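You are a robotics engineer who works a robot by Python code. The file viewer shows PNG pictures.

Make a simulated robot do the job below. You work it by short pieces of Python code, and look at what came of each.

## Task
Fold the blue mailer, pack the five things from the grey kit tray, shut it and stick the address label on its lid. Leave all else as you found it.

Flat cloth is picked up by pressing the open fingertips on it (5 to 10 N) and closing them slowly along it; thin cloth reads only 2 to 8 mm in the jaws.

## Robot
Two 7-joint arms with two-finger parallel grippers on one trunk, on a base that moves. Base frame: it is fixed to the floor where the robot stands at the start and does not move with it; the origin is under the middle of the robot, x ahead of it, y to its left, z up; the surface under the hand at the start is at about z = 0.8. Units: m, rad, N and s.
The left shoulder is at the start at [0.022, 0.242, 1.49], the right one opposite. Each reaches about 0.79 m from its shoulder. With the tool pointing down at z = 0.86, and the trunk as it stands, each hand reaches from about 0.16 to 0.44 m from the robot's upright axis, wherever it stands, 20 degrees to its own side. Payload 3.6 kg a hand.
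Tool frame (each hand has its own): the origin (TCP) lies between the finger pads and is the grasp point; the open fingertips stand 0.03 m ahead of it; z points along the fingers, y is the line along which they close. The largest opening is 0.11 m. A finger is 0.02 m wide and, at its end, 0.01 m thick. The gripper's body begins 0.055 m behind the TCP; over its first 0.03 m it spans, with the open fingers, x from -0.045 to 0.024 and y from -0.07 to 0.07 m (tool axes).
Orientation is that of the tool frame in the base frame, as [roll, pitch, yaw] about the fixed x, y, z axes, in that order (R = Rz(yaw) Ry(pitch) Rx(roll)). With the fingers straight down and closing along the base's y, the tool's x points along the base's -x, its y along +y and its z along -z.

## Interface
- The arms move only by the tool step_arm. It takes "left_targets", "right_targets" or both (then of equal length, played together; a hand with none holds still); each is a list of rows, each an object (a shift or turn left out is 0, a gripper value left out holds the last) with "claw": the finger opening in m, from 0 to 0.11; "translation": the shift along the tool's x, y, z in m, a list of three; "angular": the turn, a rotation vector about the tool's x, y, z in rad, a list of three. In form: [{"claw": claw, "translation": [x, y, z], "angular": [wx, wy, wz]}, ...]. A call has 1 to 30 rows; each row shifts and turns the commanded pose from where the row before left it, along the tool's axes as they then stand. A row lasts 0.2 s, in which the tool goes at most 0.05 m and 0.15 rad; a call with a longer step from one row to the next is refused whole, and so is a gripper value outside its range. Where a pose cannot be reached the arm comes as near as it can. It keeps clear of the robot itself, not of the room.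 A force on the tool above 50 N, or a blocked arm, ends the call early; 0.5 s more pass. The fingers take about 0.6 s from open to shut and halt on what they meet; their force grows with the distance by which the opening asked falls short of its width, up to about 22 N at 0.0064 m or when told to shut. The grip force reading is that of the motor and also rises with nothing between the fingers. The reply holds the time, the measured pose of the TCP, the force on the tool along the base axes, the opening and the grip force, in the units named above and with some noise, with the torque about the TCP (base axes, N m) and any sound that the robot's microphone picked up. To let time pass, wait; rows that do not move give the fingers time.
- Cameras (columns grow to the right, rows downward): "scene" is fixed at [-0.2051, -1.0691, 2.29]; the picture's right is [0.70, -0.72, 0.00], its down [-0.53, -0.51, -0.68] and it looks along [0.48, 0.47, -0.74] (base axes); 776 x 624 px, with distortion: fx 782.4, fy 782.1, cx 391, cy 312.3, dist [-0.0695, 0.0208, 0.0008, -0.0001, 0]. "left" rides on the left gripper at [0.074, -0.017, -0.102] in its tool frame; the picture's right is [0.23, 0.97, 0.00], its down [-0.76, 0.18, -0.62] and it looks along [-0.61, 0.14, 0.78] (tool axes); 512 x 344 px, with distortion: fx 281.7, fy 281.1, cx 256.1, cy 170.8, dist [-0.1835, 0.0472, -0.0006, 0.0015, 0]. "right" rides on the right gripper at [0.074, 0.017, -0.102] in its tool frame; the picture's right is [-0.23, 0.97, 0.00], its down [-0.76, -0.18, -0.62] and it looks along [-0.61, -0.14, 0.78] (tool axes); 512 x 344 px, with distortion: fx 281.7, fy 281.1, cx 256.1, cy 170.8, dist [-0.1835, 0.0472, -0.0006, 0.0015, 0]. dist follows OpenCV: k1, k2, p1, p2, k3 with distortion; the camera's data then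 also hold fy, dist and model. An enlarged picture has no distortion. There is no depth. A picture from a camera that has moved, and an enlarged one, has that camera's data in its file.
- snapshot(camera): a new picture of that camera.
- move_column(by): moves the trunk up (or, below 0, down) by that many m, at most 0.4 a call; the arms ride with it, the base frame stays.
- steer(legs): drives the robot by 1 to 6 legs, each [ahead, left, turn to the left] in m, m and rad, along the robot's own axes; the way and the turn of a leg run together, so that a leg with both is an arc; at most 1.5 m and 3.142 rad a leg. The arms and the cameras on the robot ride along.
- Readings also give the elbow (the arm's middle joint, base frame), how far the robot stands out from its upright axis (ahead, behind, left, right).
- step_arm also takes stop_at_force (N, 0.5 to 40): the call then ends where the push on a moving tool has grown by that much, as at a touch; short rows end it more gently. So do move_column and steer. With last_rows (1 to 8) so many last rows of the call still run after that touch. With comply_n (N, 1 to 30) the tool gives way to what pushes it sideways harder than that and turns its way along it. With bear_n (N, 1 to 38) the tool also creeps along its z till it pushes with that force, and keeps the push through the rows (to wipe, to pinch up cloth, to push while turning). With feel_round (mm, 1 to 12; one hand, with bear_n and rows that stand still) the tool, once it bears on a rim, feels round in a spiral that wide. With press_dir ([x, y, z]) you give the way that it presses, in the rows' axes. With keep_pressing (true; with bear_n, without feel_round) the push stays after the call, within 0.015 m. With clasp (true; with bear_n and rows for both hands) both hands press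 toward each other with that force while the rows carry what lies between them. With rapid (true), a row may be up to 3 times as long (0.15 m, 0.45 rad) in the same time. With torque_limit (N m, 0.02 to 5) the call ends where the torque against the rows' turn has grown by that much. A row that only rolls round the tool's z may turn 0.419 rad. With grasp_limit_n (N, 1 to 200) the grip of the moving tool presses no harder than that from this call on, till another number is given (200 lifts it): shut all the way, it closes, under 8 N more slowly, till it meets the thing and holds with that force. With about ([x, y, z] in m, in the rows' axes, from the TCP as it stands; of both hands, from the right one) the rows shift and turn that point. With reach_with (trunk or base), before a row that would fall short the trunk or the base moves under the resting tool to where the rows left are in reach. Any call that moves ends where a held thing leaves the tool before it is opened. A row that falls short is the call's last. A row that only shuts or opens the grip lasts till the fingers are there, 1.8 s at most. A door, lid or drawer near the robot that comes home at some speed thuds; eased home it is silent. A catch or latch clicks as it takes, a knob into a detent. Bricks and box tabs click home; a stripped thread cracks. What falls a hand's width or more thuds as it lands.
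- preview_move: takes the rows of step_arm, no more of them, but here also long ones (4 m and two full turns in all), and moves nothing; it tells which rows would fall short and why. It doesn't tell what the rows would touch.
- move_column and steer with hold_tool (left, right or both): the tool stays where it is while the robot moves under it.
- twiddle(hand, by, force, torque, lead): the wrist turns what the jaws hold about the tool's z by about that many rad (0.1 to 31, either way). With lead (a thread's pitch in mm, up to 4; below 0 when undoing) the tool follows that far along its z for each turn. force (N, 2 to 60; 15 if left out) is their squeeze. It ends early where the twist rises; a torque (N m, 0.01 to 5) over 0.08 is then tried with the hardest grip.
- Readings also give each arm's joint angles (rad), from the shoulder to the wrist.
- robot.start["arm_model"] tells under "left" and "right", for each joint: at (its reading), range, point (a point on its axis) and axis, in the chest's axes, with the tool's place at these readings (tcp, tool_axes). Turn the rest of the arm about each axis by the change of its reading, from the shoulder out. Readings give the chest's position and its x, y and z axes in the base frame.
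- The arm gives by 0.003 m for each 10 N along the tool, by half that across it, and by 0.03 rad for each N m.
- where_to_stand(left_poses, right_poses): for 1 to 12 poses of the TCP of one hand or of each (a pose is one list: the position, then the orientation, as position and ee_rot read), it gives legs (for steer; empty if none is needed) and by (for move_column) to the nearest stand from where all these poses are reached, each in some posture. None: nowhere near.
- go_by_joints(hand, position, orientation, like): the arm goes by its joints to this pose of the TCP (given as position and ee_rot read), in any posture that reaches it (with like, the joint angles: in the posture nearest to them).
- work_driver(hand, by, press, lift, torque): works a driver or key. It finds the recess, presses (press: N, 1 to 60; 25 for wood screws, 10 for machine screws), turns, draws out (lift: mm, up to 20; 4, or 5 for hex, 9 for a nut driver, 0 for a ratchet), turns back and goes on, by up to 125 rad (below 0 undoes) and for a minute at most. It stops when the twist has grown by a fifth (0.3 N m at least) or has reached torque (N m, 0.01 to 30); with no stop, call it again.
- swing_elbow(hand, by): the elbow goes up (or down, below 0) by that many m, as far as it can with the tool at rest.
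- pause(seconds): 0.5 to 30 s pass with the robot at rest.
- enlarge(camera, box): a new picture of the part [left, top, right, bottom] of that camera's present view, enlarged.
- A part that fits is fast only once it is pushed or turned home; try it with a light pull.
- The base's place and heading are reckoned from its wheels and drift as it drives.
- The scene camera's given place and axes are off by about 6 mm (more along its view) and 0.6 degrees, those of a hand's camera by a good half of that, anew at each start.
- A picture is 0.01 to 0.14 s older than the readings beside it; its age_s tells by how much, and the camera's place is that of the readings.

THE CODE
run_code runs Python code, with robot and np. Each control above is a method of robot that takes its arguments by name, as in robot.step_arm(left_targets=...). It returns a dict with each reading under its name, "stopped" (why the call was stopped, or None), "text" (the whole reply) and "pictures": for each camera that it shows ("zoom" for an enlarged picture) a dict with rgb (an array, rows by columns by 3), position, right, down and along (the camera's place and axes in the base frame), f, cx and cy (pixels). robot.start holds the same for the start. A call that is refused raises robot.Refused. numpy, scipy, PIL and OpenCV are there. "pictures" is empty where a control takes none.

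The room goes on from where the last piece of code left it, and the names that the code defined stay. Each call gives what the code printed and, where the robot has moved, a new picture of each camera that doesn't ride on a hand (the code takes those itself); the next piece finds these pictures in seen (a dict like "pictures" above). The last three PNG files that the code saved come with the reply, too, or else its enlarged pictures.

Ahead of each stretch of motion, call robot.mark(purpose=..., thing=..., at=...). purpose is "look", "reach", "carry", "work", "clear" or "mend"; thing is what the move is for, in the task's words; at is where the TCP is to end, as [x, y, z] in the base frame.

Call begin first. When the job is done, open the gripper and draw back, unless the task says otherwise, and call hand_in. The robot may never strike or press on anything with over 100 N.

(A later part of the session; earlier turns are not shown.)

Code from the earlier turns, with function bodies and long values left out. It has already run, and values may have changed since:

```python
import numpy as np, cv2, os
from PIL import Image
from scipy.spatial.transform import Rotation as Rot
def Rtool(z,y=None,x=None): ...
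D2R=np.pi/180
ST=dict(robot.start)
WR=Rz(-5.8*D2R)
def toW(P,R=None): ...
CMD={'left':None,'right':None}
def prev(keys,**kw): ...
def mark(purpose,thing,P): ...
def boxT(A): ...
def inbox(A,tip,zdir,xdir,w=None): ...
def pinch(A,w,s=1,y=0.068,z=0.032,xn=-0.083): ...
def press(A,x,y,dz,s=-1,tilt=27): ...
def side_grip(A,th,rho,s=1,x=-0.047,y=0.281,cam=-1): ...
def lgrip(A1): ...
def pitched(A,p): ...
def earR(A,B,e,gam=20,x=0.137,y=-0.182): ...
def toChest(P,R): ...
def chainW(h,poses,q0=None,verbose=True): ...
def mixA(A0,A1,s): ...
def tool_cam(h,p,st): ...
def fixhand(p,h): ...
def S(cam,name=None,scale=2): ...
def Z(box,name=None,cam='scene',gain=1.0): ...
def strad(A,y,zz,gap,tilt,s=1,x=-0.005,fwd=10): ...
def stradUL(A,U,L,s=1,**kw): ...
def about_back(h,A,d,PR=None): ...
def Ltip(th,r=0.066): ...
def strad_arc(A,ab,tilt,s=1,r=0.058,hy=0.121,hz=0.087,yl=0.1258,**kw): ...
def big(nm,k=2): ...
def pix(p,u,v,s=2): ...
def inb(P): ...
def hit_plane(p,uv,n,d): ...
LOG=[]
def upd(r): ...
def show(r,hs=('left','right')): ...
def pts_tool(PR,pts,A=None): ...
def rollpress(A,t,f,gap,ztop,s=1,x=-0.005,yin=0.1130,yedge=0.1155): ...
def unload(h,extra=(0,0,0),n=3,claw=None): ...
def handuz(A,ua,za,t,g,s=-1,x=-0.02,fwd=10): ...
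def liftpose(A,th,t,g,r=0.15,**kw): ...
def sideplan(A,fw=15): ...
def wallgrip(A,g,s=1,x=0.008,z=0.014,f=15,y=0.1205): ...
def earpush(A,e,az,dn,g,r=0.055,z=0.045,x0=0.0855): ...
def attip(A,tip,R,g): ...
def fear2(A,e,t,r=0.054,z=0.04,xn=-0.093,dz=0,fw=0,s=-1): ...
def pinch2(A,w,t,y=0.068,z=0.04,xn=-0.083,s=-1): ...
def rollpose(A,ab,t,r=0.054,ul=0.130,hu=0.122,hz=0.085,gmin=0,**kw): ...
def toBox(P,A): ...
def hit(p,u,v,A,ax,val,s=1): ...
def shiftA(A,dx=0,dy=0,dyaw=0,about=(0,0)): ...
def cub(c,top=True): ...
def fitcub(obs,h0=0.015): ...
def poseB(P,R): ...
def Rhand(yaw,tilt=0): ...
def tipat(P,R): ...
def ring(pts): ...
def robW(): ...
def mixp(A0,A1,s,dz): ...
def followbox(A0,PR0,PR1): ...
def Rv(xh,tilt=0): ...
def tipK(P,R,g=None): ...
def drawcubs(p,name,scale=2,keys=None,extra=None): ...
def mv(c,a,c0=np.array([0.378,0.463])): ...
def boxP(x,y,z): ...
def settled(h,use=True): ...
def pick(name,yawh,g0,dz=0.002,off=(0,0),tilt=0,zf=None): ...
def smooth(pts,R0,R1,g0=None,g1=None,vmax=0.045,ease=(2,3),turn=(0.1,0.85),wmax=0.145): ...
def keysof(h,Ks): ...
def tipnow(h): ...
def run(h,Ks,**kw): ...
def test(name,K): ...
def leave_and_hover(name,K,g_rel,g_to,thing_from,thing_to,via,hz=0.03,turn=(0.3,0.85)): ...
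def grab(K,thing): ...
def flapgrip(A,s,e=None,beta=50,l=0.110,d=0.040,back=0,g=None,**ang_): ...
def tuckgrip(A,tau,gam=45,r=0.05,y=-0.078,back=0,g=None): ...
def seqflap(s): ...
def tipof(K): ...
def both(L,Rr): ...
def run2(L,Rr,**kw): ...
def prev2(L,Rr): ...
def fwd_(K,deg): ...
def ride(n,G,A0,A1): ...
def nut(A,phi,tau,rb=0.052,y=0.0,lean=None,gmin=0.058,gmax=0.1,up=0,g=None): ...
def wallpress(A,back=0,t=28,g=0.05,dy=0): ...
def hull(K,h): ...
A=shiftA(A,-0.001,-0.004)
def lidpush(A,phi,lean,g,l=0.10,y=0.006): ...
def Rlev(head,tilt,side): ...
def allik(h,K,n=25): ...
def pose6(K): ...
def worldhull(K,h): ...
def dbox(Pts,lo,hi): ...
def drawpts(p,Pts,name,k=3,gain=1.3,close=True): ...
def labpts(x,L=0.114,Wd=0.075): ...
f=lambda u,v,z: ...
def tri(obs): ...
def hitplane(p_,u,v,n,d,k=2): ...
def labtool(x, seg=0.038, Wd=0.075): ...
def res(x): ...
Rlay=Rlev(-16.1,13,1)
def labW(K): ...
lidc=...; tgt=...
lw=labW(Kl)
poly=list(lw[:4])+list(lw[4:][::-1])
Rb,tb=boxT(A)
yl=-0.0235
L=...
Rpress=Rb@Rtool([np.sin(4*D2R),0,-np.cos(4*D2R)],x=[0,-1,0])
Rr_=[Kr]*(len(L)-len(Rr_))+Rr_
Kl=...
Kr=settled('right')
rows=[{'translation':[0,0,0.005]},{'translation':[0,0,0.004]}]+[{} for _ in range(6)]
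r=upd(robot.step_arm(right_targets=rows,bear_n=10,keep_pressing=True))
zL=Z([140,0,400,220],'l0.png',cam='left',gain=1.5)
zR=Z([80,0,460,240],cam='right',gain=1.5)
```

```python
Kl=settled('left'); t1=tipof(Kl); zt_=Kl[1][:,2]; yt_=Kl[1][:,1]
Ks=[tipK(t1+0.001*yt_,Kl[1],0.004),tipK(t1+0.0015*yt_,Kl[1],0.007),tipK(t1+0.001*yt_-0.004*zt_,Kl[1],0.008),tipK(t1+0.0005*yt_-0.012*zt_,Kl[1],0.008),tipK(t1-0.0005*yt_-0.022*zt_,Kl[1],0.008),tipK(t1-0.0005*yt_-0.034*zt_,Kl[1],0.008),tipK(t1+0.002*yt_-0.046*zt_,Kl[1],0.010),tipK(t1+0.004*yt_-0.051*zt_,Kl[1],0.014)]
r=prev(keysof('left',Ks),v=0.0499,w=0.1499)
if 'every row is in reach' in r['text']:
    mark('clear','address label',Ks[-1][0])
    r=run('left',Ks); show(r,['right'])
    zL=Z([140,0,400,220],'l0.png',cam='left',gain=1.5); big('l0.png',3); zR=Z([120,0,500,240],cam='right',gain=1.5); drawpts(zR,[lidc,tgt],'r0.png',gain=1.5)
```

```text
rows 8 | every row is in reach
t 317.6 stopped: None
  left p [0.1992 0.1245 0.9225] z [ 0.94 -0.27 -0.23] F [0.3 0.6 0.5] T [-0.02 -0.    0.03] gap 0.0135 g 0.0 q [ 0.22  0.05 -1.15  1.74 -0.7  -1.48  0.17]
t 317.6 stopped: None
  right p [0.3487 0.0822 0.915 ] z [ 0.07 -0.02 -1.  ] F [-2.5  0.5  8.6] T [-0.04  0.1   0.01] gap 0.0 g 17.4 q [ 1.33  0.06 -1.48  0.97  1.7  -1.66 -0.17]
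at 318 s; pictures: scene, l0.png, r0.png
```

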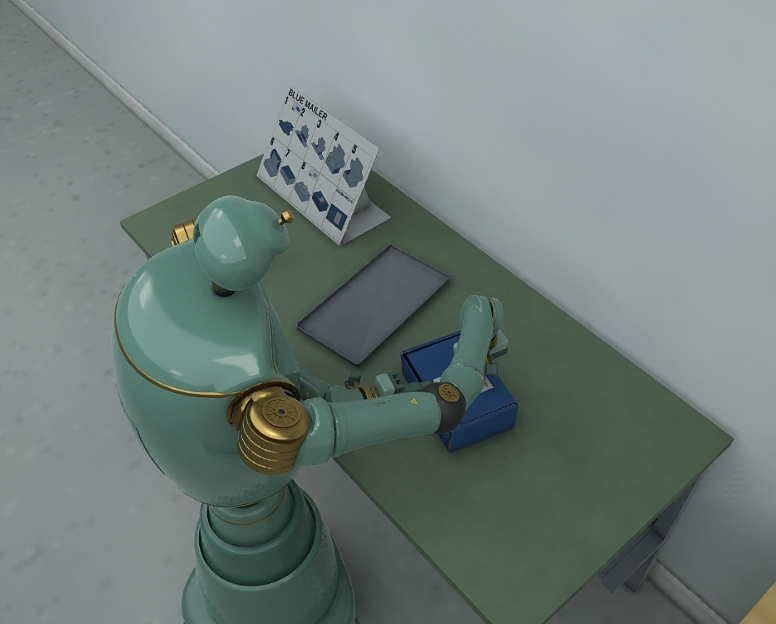

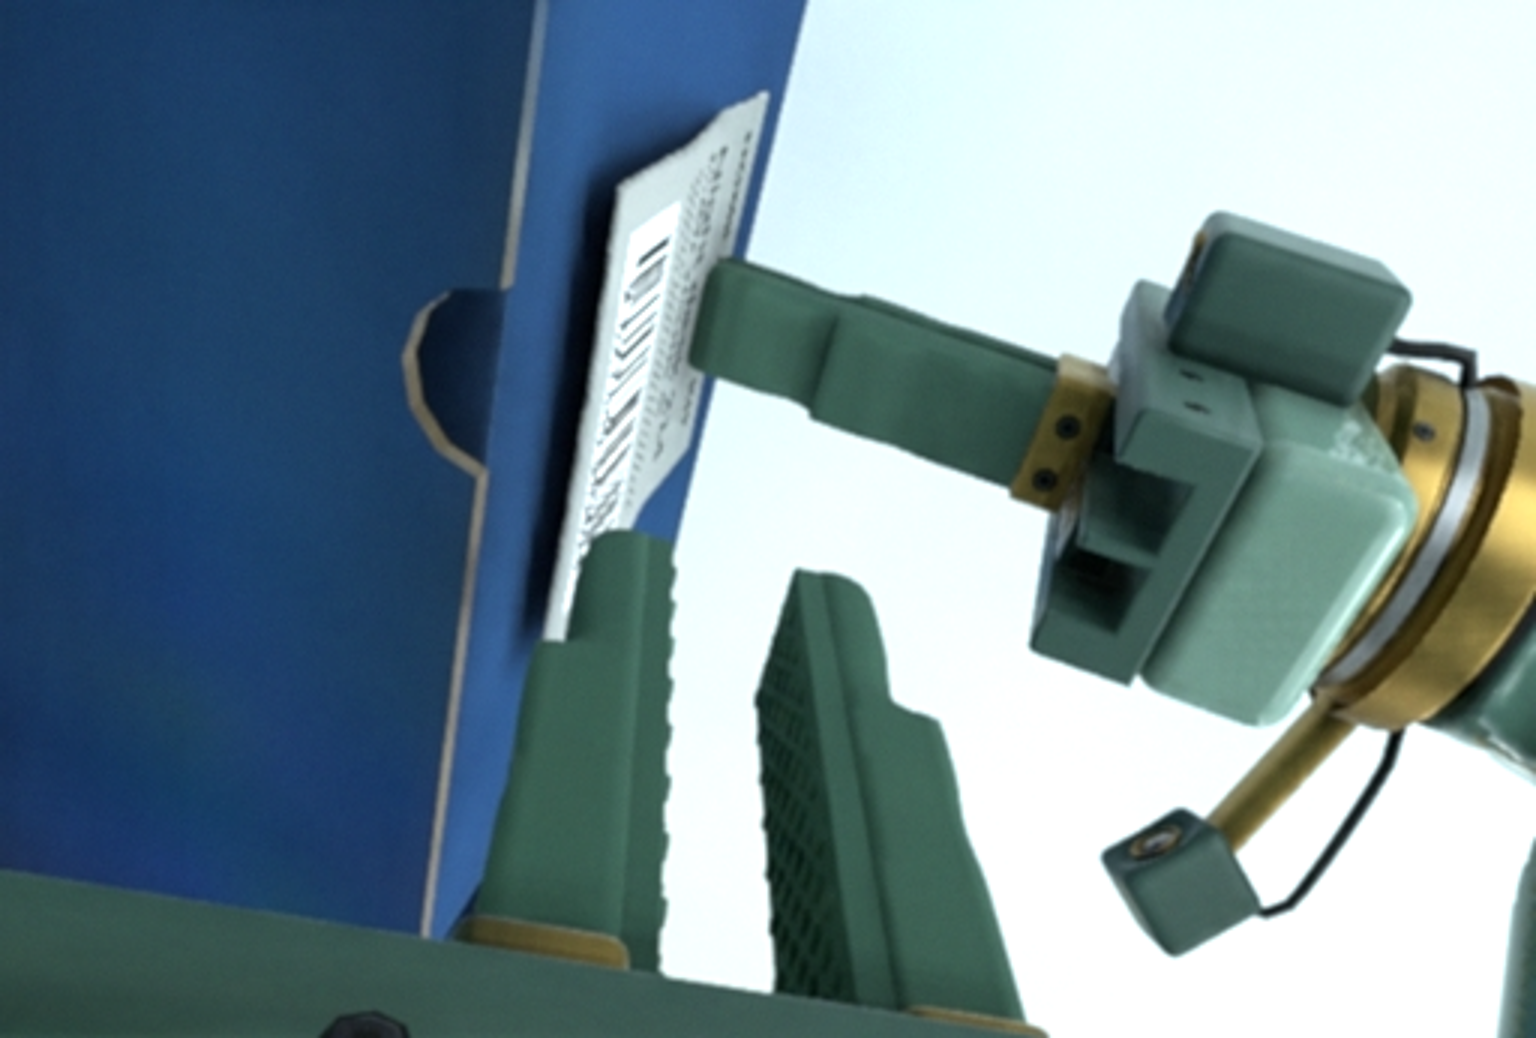

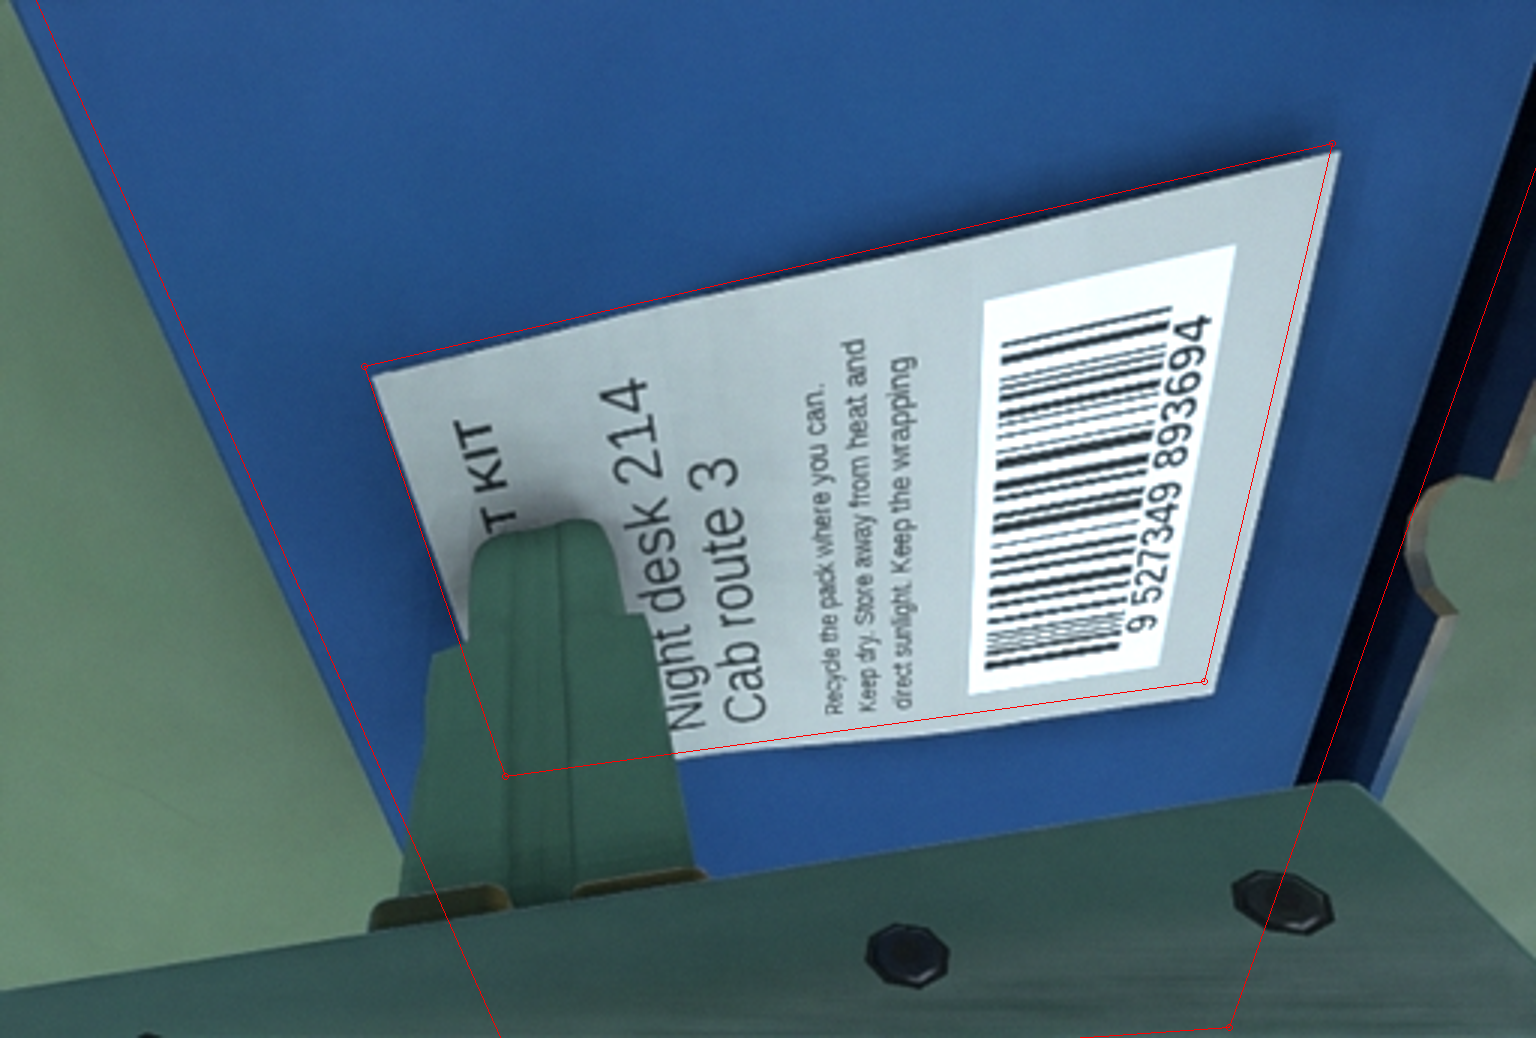

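```python
Rp2=Rb@Rtool([np.sin(1.5*D2R),0,-np.cos(1.5*D2R)],x=[0,-1,0])
def dab(x,y,zs,N=10,hold=5):
    K=settled('right'); F=np.array(ST['right_wrist_force'])@WR
    CMD['right']=(K[0]-np.array([0,0,0.0003*max(F[2],0)]),K[1]); b=toBox(tipof(K),A)
    pts=[(b[0],b[1],b[2]+0.005),(0.75*b[0]+0.25*x,0.75*b[1]+0.25*y,zs+0.013),(0.2*b[0]+0.8*x,0.2*b[1]+0.8*y,zs+0.013),(x,y,zs+0.006)]
    Ks=[tipK(boxP(*p_),K[1] if i==0 else Rp2) for i,p_ in enumerate(pts)]
    mark('work','address label',tipK(boxP(x,y,zs),Rp2)[0])
    r=run('right',Ks,quiet=True)
    if r['stopped']: return r
    r=upd(robot.step_arm(right_targets=[{'translation':[0,0,0.004]}]+[{} for _ in range(hold)],bear_n=N,keep_pressing=True)); CMD['right']=None
    show(r,['right']); print(toBox(tipof(settled('right',use=False)),A)); return r
r=dab(0.002,-0.021,0.083)
zL=Z([170,0,340,170],'l0.png',cam='left',gain=1.5); big('l0.png',3); zR=Z([70,0,450,240],'r0.png',cam='right',gain=1.5); big('r0.png',3)
```

```text
t 320.4 stopped: None
  right p [0.3104 0.0956 0.9136] z [ 0.03 -0.01 -1.  ] F [-0.3 -0.1  9.7] T [-0.09 -0.02 -0.02] gap 0.0 g 17.5 q [ 1.31  0.14 -1.51  1.18  1.74 -1.72 -0.02]
[ 0.002  -0.0192  0.0821]
at 320 s; pictures: scene, l0.png, r0.png
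```

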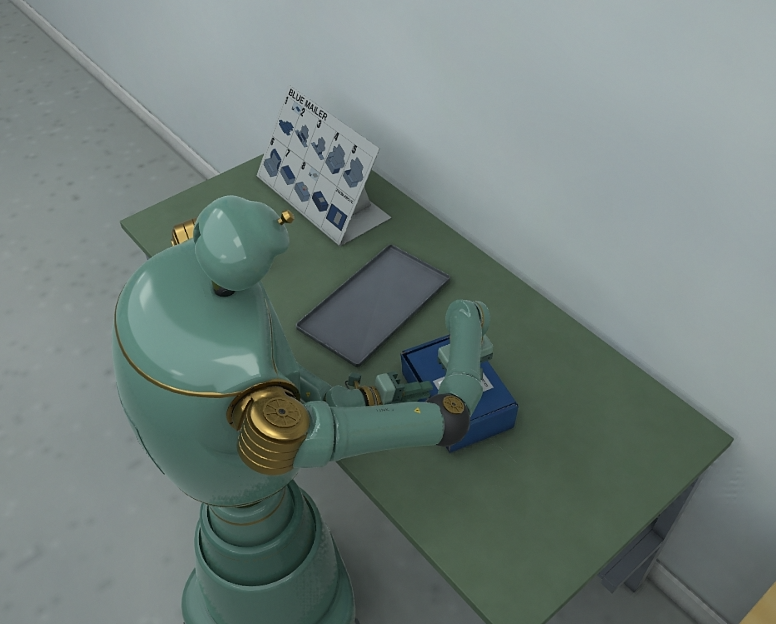

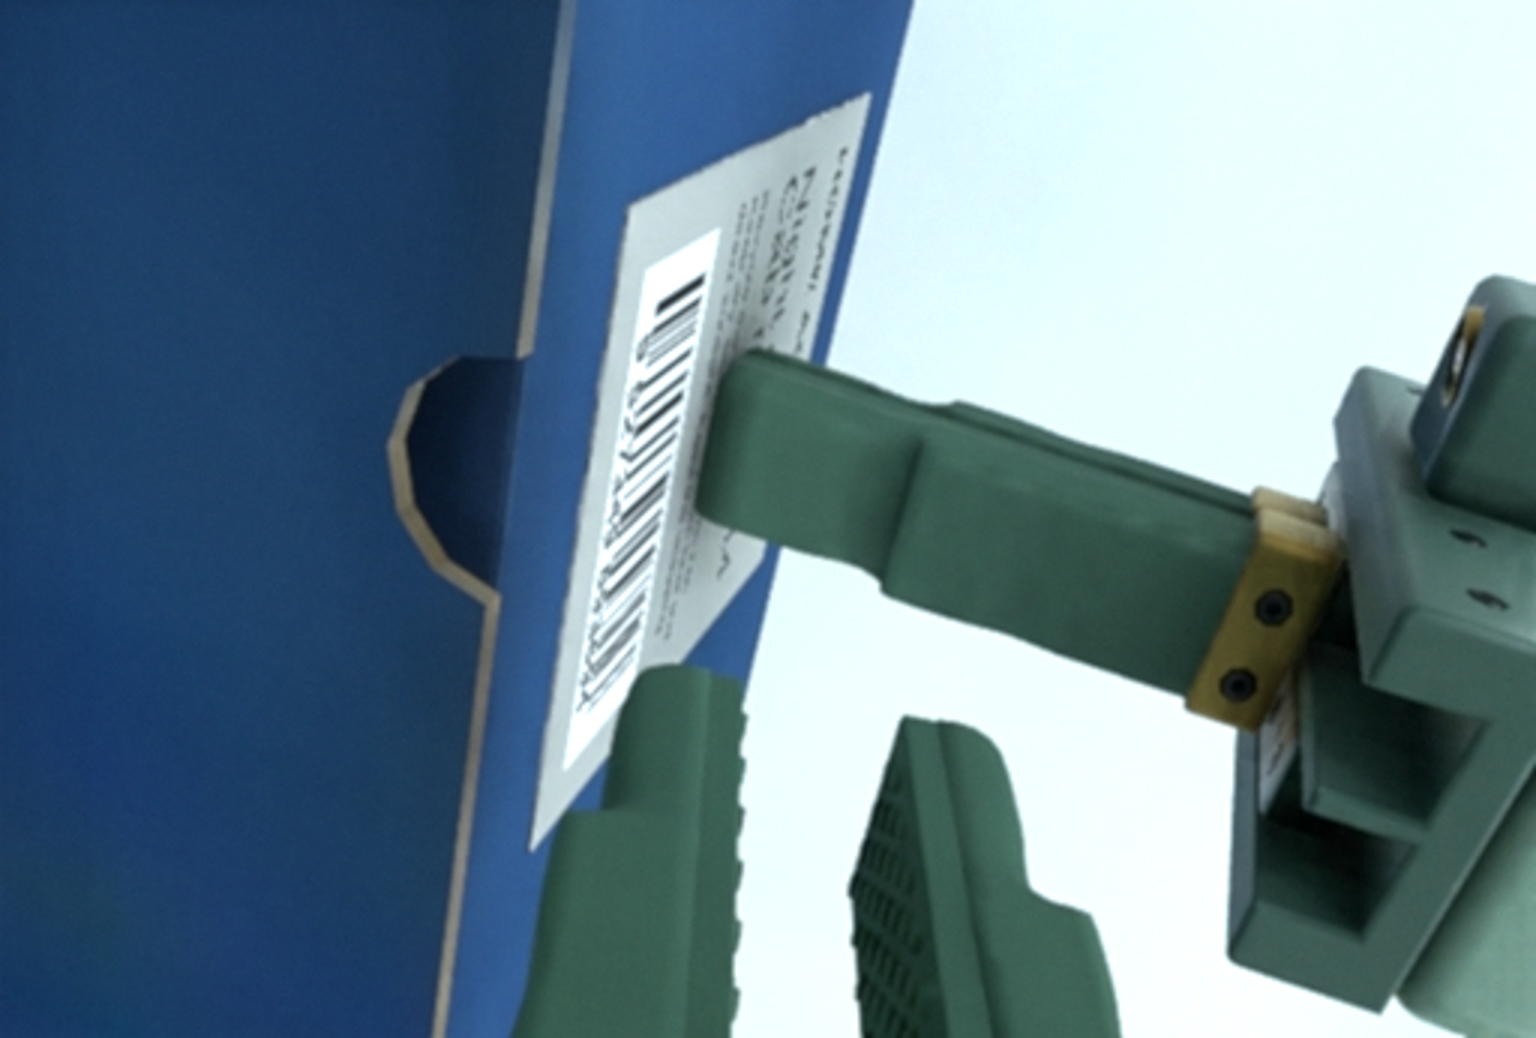

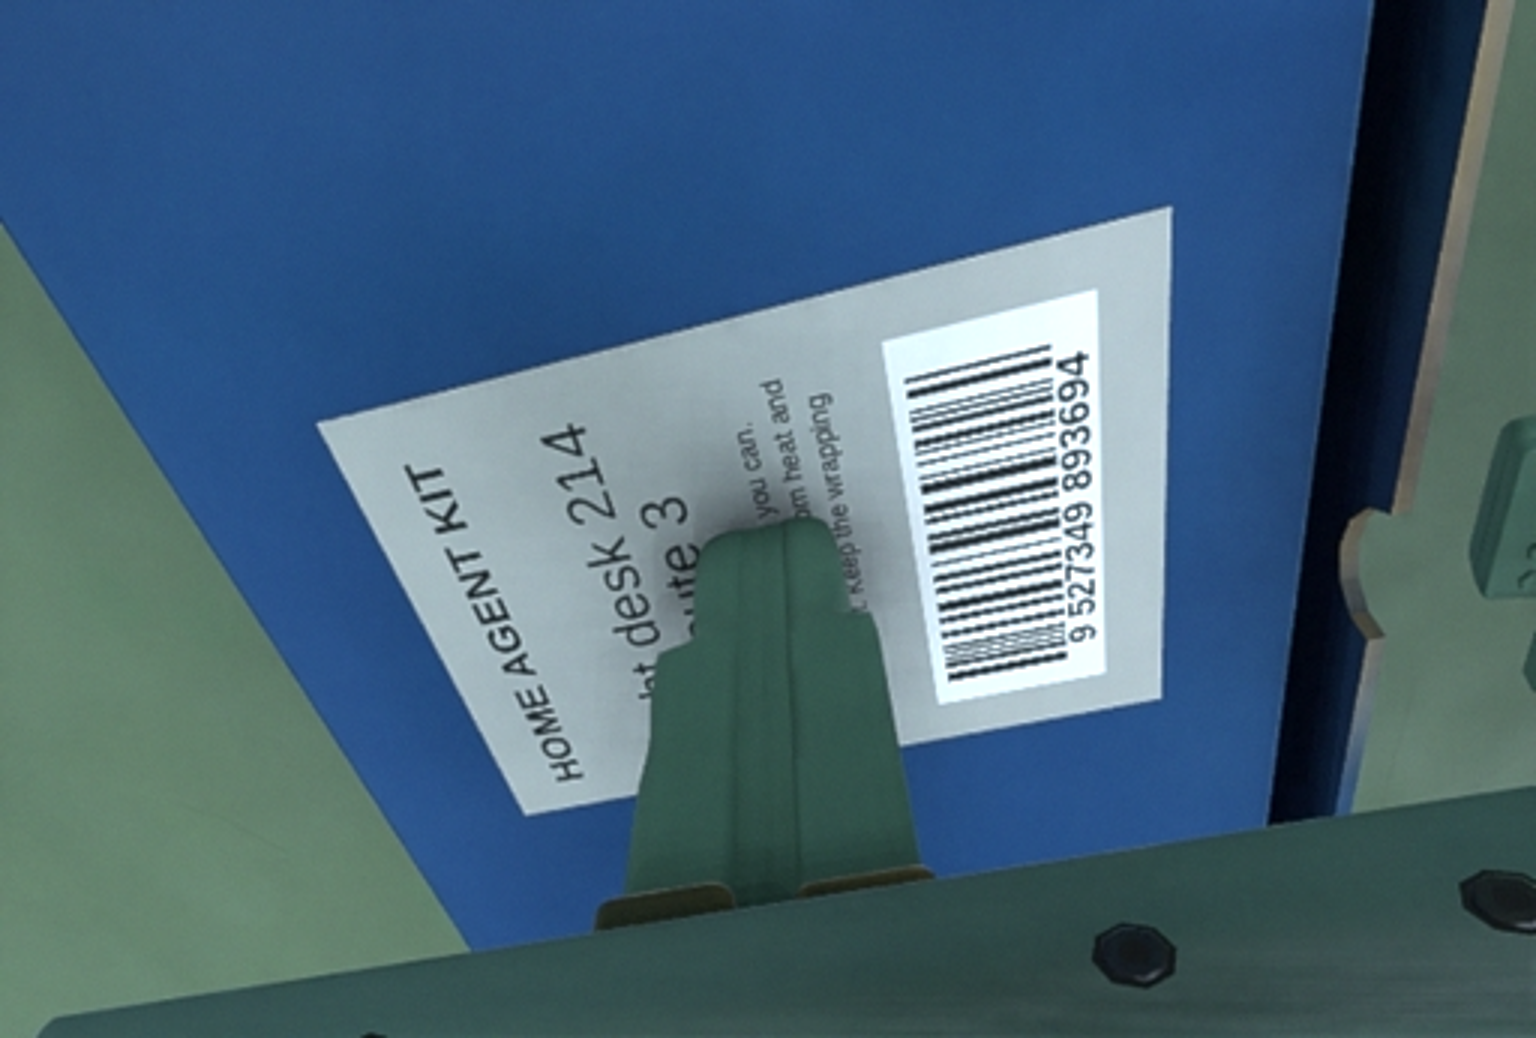

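```python
r=dab(-0.037,-0.021,0.0815)
zL=Z([170,0,340,190],'l0.png',cam='left',gain=1.5); big('l0.png',3); zR=Z([40,0,420,240],'r0.png',cam='right',gain=1.5); big('r0.png',3)
```

```text
t 323.0 stopped: None
  right p [0.2749 0.1024 0.9142] z [ 0.03 -0.01 -1.  ] F [-0.3 -1.8 10.6] T [-0.11  0.04  0.02] gap 0.0 g 17.6 q [ 1.3   0.22 -1.54  1.39  1.74 -1.74  0.12]
[-0.0347 -0.0213  0.0807]
at 323 s; pictures: scene, l0.png, r0.png
```

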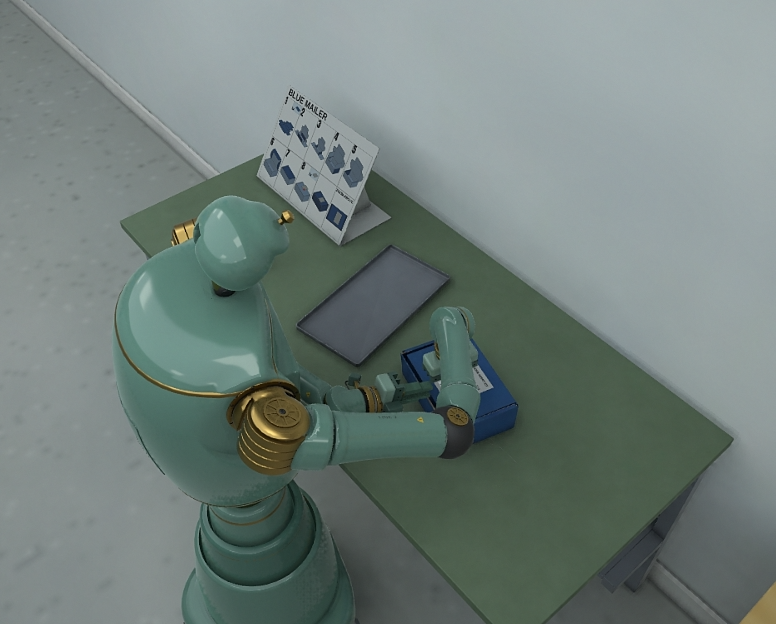

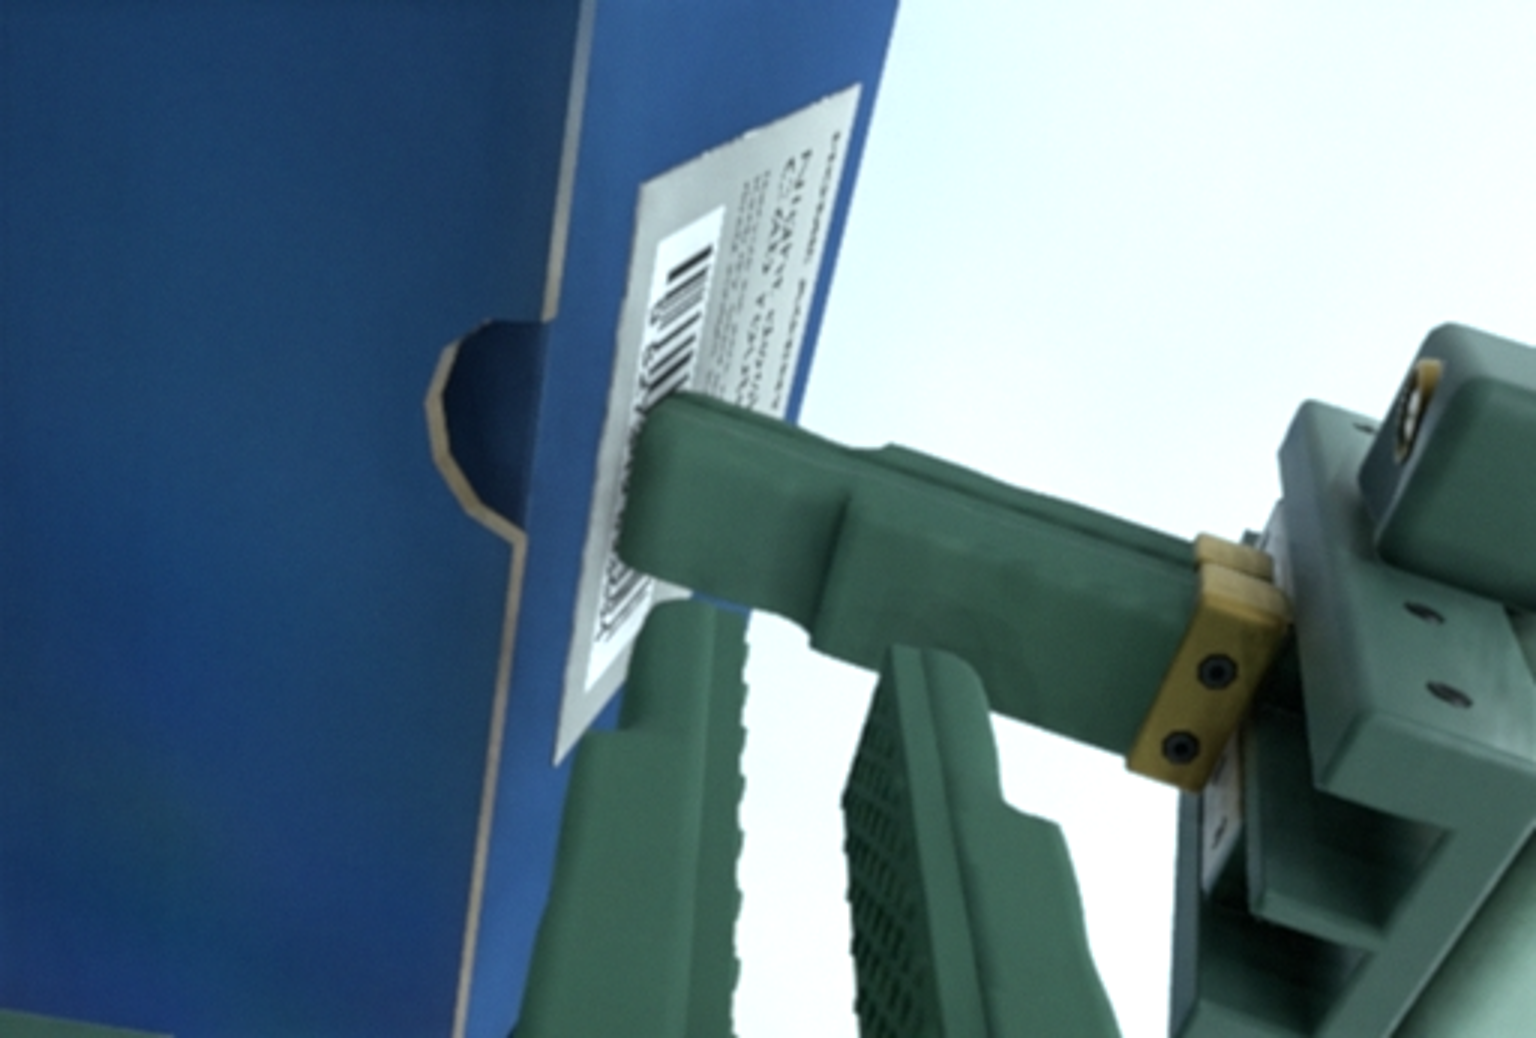

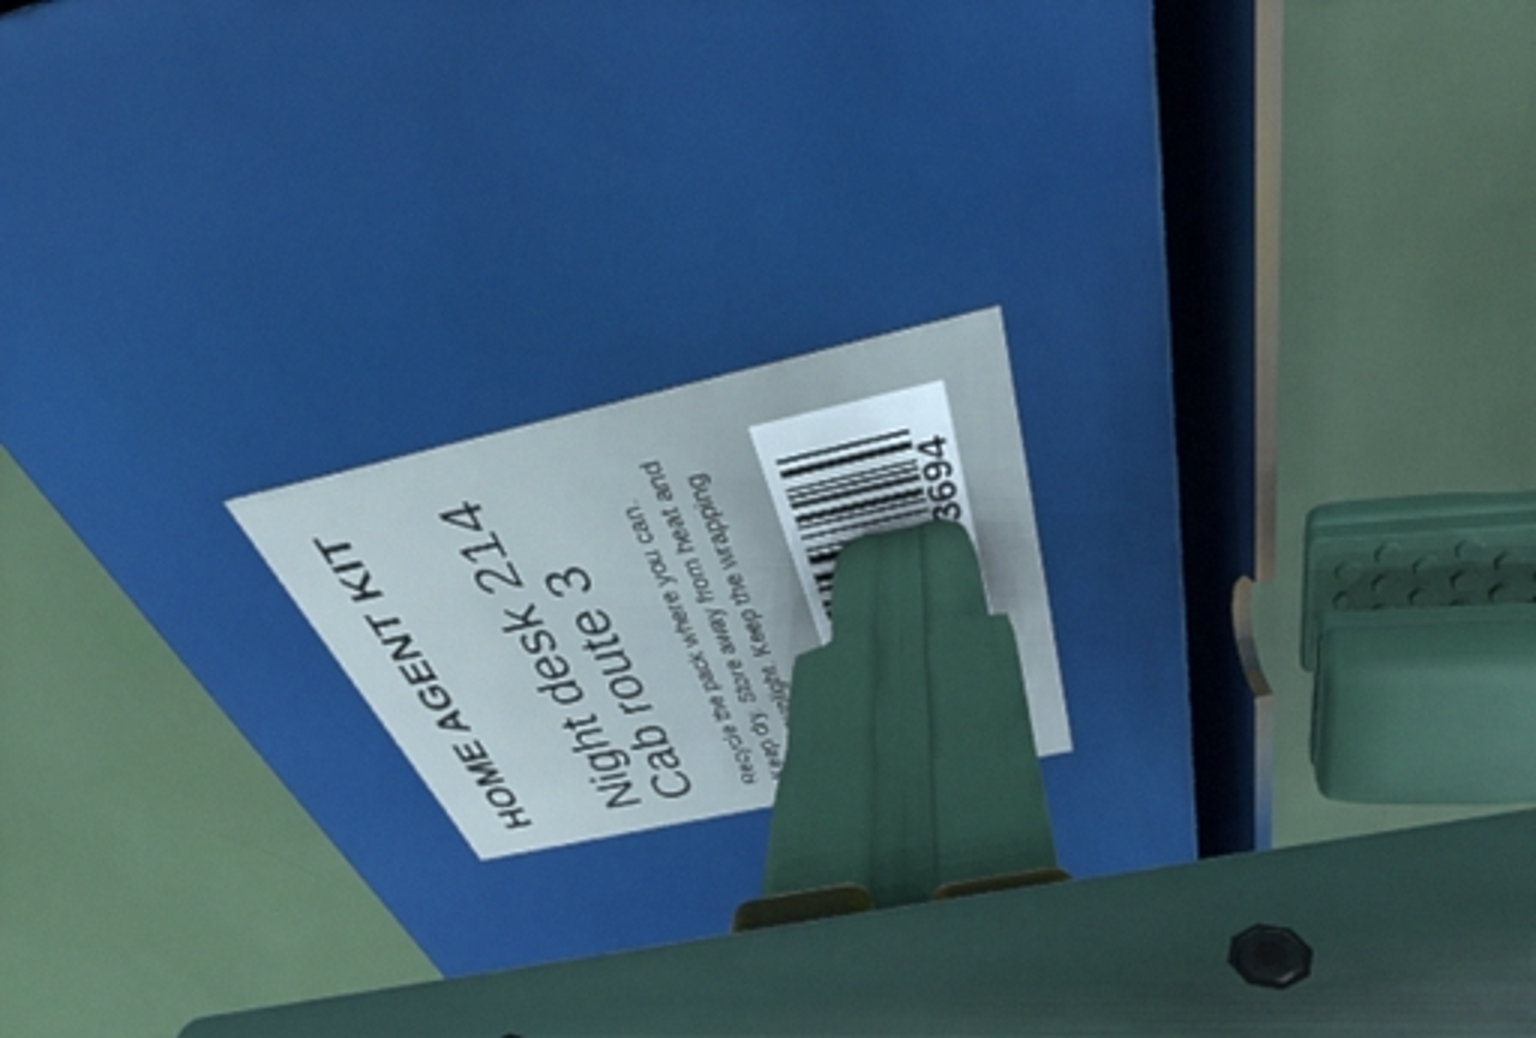

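```python
zb0=Z([205,0,285,70],cam='left')
mark('work','address label',tipK(boxP(-0.043,-0.021,0.0815),Rp2)[0])
rows=[{'translation':[0,0,-0.002]},{}]+[{'translation':[0,0.0028,0]} for _ in range(3)]+[{}]
r=upd(robot.step_arm(right_targets=rows,bear_n=3)); CMD['right']=None
show(r,['right']); print(toBox(tipof(settled('right',use=False)),A))
zb1=Z([205,0,285,70],cam='left')
Image.fromarray(np.clip(np.hstack([zb0['rgb'],zb1['rgb']])*1.5,0,255).astype(np.uint8)).resize((1536,519),Image.BICUBIC).save('l0.png')
zR=Z([40,0,420,240],'r0.png',cam='right',gain=1.5); big('r0.png',3)
```

```text
t 324.4 stopped: None
  right p [0.266  0.1052 0.9126] z [ 0.02 -0.   -1.  ] F [ 1.8 -0.1  3.9] T [-0.04 -0.08  0.06] gap 0.0 g 17.6 q [ 1.3   0.23 -1.55  1.43  1.74 -1.74  0.16]
[-0.045  -0.0219  0.0803]
at 324 s; pictures: scene, l0.png, r0.png
```

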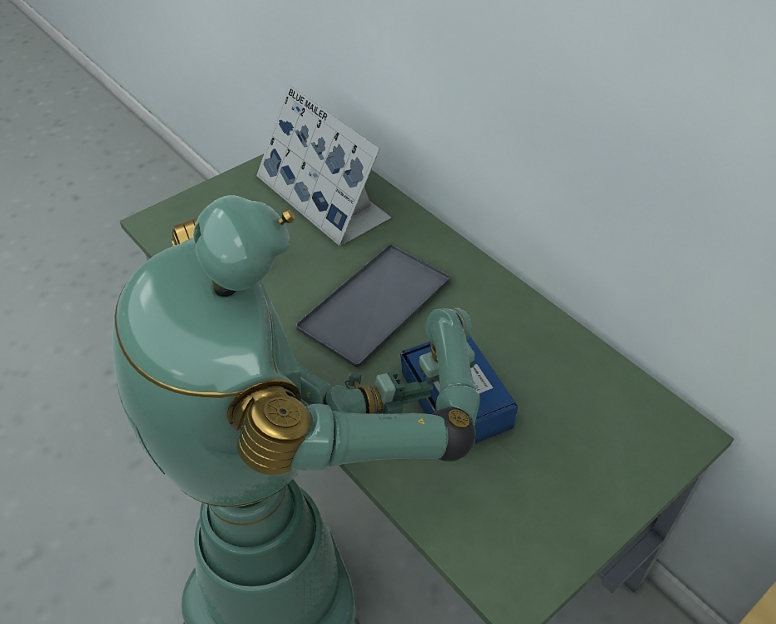

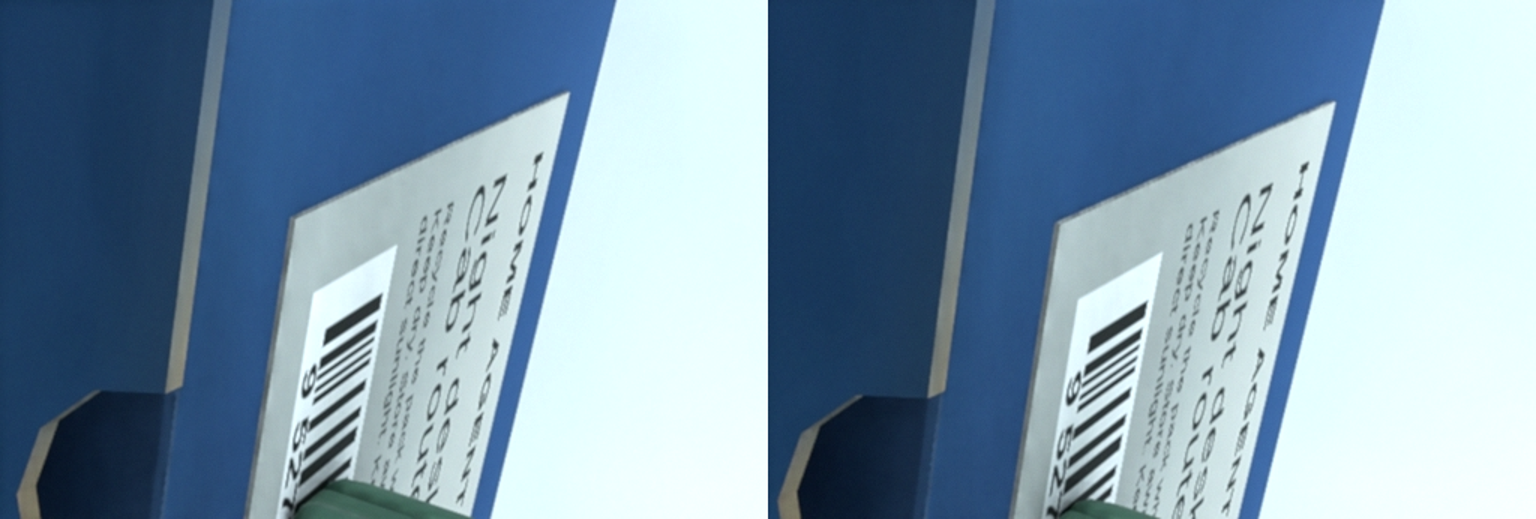

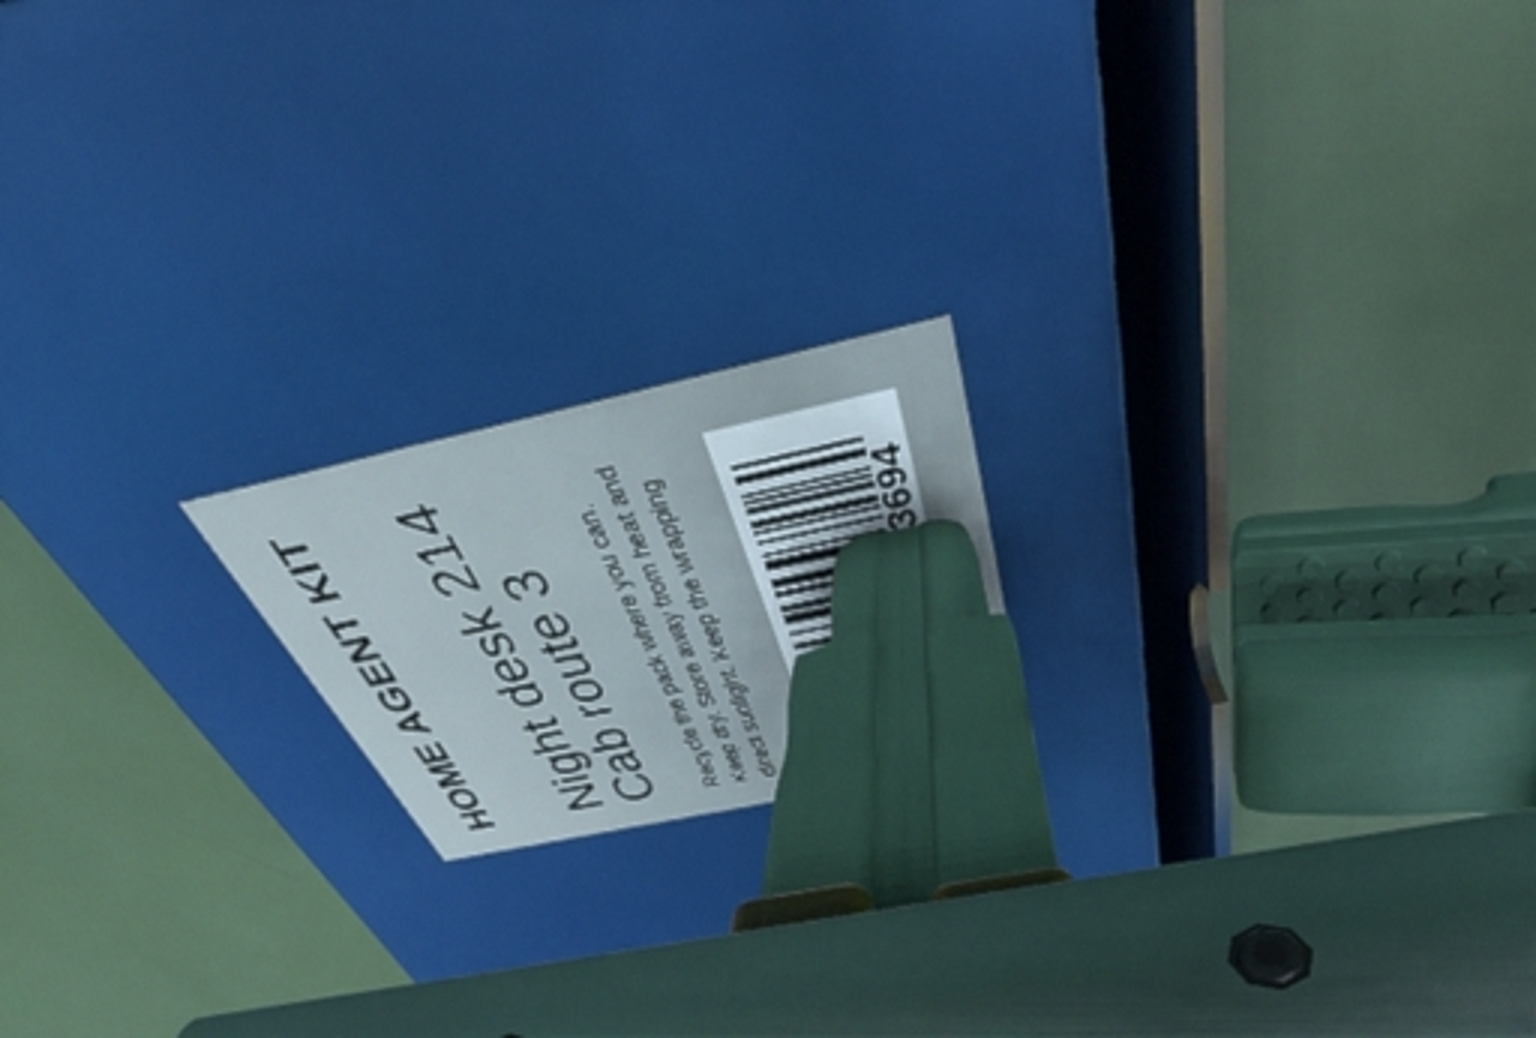

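```python
import re
for i,t in enumerate(LOG):
    tm=re.search(r'time_s[^0-9]*([0-9.]+)',t)
    ls=[l for l in t.split('\n') if re.search('heard|click|thud|crack|stopped|fell',l,re.I)]
    if ls: print(i,tm.group(1) if tm else None,[l[:170] for l in ls])
print(len(LOG)); print(LOG[-1])
```

```text
15 184.6 ['stopped in row 10 (right hand): the held thing left the tool; the commanded pose is now the measured one']
21 195.6 ['heard: click, click']
25 201.9 ["stopped in row 6 (left hand): the force on the tool changed by as much as was asked; the commanded pose now lies on the row's line, as far along as the tool got"]
44 243.2 ["stopped in row 6 (left hand): the force on the tool changed by as much as was asked; the commanded pose now lies on the row's line, as far along as the tool got"]
82
time_s: 324.4
left_position: [0.5834, -0.3954, 0.9218]
left_ee_rot: [1.801, 0.006, 1.188]
left_wrist_force: [0.3, -0.2, -0.2]
left_torque: [0.04, 0.0, -0.01]
left_finger_gap: 0.0135
left_grasp_force: 0.1
left_joint angles: [0.216, 0.054, -1.15, 1.742, -0.698, -1.482, 0.169]
left_elbow: [0.4093, -0.0388, 0.9431]
right_position: [0.6453, -0.4222, 0.9126]
right_ee_rot: [-3.117, 0.003, -1.949]
right_wrist_force: [1.8, -0.3, 3.9]
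right_torque: [-0.05, -0.08, 0.06]
right_finger_gap: 0.0
right_grasp_force: 17.6
right_joint angles: [1.299, 0.232, -1.548, 1.433, 1.74, -1.744, 0.155]
right_elbow: [0.4233, -0.6105, 1.1433]
right joints allow a turn about the tool's z of: [3.316, -3.142]
trunk travel left (down, up): [-0.369, 0.394]
robot x, y, heading: [0.2195, -0.2099, -0.406]
stands out: [0.529, 0.307, 0.307, 0.346]
chest position: [0.2538, -0.2223, 1.2562]
chest axes: [[0.9147, -0.3933, -0.0929], [0.395, 0.9187, 0.0], [0.0853, -0.0367, 0.9957]]
stops so far: 1, the hardest at 52 N
at 324 s; pictures: none, as the robot has not moved
```

```python
for i,t in enumerate(LOG[:32]):
    g=lambda k: (re.search(k+r': (\[[^\]]*\]|[-0-9.]+)',t) or [None,None])[1]
    try:
        pL=toW(eval(g('left_position'))); pR=toW(eval(g('right_position')))
        print(i,g('time_s'),'L',np.round(pL,3),g('left_wrist_force'),'R',np.round(pR,3),g('right_wrist_force'),g('stops so far'))
    except Exception as e: print(i,t[:100])
print([k for k in ST.keys()])
print(ST.get('heard'))
```

```text
0 150.7 L [0.119 0.086 0.836] [6.4, 6.0, 34.9] R [ 0.038 -0.184  0.862] [-1.7, -3.4, -1.2] 1
1 153.0 L [0.121 0.086 0.84 ] [-0.9, 1.6, 2.5] R [ 0.04  -0.184  0.861] [-0.2, -1.9, 0.2] 1
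2 154.1 L [0.108 0.094 0.843] [12.2, -2.1, 36.9] R [ 0.038 -0.183  0.861] [-1.4, 1.9, -1.0] 1
3 155.6 L [0.108 0.094 0.843] [11.5, -1.5, 35.7] R [ 0.038 -0.183  0.862] [-1.2, 2.4, -1.8] 1
4 156.5 L [0.104 0.093 0.841] [3.1, -2.1, 9.1] R [ 0.039 -0.183  0.862] [-0.8, 2.5, -0.6] 1
5 157.7 L [0.093 0.092 0.848] [-0.6, 0.9, -0.1] R [ 0.039 -0.183  0.862] [0.2, -0.4, 0.0] 1
6 159.0 L [0.093 0.092 0.846] [1.7, -0.9, 9.0] R [ 0.04  -0.183  0.862] [-0.2, 0.5, 0.1] 1
7 161.4 L [0.093 0.094 0.846] [0.8, 1.1, 7.4] R [ 0.071 -0.087  0.864] [-0.1, -0.6, -1.3] 1
8 162.0 L [0.093 0.093 0.846] [0.8, -0.4, 8.5] R [ 0.081 -0.088  0.865] [-1.5, 1.3, 0.1] 1
9 165.8 L [0.093 0.093 0.846] [0.0, 0.8, 7.9] R [-0.013 -0.1    0.942] [0.1, -0.8, 0.8] 1
10 168.5 L [0.093 0.093 0.846] [1.4, -0.2, 8.2] R [-0.103 -0.213  0.877] [-0.8, 0.1, 0.0] 1
11 172.6 L [0.093 0.094 0.846] [2.8, 0.6, 2.7] R [-0.042 -0.09   0.86 ] [-1.5, -0.5, 0.1] 1
12 176.9 L [0.092 0.091 0.844] [-0.3, 0.6, 7.7] R [-0.047 -0.3    0.776] [-0.8, 0.4, -0.1] 1
13 179.7 L [0.092 0.091 0.844] [2.4, 0.3, 5.7] R [-0.009 -0.182  0.898] [-0.4, -1.8, 1.2] 1
14 181.9 L [0.093 0.092 0.846] [0.4, 1.4, 4.7] R [ 0.004 -0.131  0.881] [0.8, -0.8, 2.8] 1
15 184.6 L [0.095 0.096 0.845] [0.2, -0.5, 0.8] R [ 0.01  -0.125  0.863] [1.0, 1.4, 0.3] 1
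16 186.1 L [0.093 0.096 0.844] [-2.0, -1.8, 2.3] R [ 0.008 -0.124  0.864] [9.9, 8.4, 23.9] 1
17 188.0 L [0.094 0.094 0.845] [-1.5, -1.6, 0.4] R [ 0.006 -0.128  0.867] [0.0, 1.1, 0.9] 1
18 189.9 L [0.143 0.117 0.871] [-1.0, 0.5, -2.0] R [ 0.127 -0.121  0.892] [1.0, -1.5, 0.0] 1
19 192.6 L [0.353 0.235 0.871] [-1.1, 1.3, -1.6] R [0.266 0.011 0.892] [-0.4, -0.7, 0.5] 1
20 193.5 L [0.349 0.236 0.846] [0.3, 2.6, -1.7] R [0.266 0.011 0.866] [-2.0, -1.6, 0.5] 1
21 195.6 L [0.35  0.236 0.846] [1.7, 1.6, -3.3] R [0.266 0.011 0.837] [-4.4, -3.4, 25.8] 1
22 196.9 L [0.351 0.236 0.88 ] [0.5, -0.4, -0.2] R [0.262 0.011 0.881] [-1.1, -0.6, -0.4] 1
23 199.3 L [0.381 0.46  0.888] [0.0, -0.4, 0.0] R [ 0.217 -0.083  0.98 ] [0.1, 0.3, -0.2] 1
24 200.3 L [0.385 0.468 0.849] [0.3, 1.3, 0.5] R [ 0.217 -0.083  0.98 ] [0.1, 0.5, 0.1] 1
25 201.9 L [0.387 0.468 0.834] [0.7, -0.8, 0.0] R [ 0.217 -0.083  0.98 ] [1.1, 0.0, 0.2] 1
26 202.7 L [0.385 0.468 0.833] [0.6, -1.4, 1.3] R [ 0.217 -0.083  0.98 ] [-0.1, 0.6, 0.5] 1
27 205.8 L [0.323 0.144 0.931] [0.0, -0.1, -0.6] R [ 0.217 -0.083  0.98 ] [-0.4, 0.2, 0.5] 1
28 207.0 L [0.329 0.147 0.833] [0.3, 0.5, 7.7] R [ 0.217 -0.082  0.982] [-0.7, 0.0, 0.1] 1
29 209.3 L [0.327 0.151 0.886] [-0.4, -0.3, -0.8] R [ 0.217 -0.082  0.981] [0.7, 0.1, -0.2] 1
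30 211.8 L [0.233 0.499 0.867] [-0.5, 1.3, 0.1] R [ 0.217 -0.082  0.981] [-0.8, 0.2, -0.3] 1
31 213.5 L [0.233 0.49  0.836] [0.1, 0.5, 0.8] R [ 0.217 -0.082  0.981] [0.3, -0.2, 0.5] 1
['stopped', 'text', 'time_s', 'left_position', 'left_ee_rot', 'left_wrist_force', 'left_torque', 'left_finger_gap', 'left_grasp_force', 'left_joint angles', 'left_elbow', 'right_position', 'right_ee_rot', 'right_wrist_force', 'right_torque', 'right_finger_gap', 'right_grasp_force', 'right_joint angles', 'right_elbow', 'trunk travel left (down, up)', 'robot x, y, heading', 'stands out', 'chest position', 'chest axes', 'pictures', 'arm_model', 'left hand out of reach, approached as far as the arm can', "left joints allow a turn about the tool's z of", "right joints allow a turn about the tool's z of", 'stopped in row 5 (left hand)', 'left_still pressing with', 'left_mean force', 'right_mean force', 'right_still pressing with', 'stops so far', 'stopped in row 14 (left hand)', 'stopped in row 12 (left hand)', 'right hand out of reach, approached as far as the arm can', 'stopped in row 10 (right hand)', 'heard', 'stopped in row 6 (left hand)']
click, click
at 324 s; pictures: none, as the robot has not moved
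```

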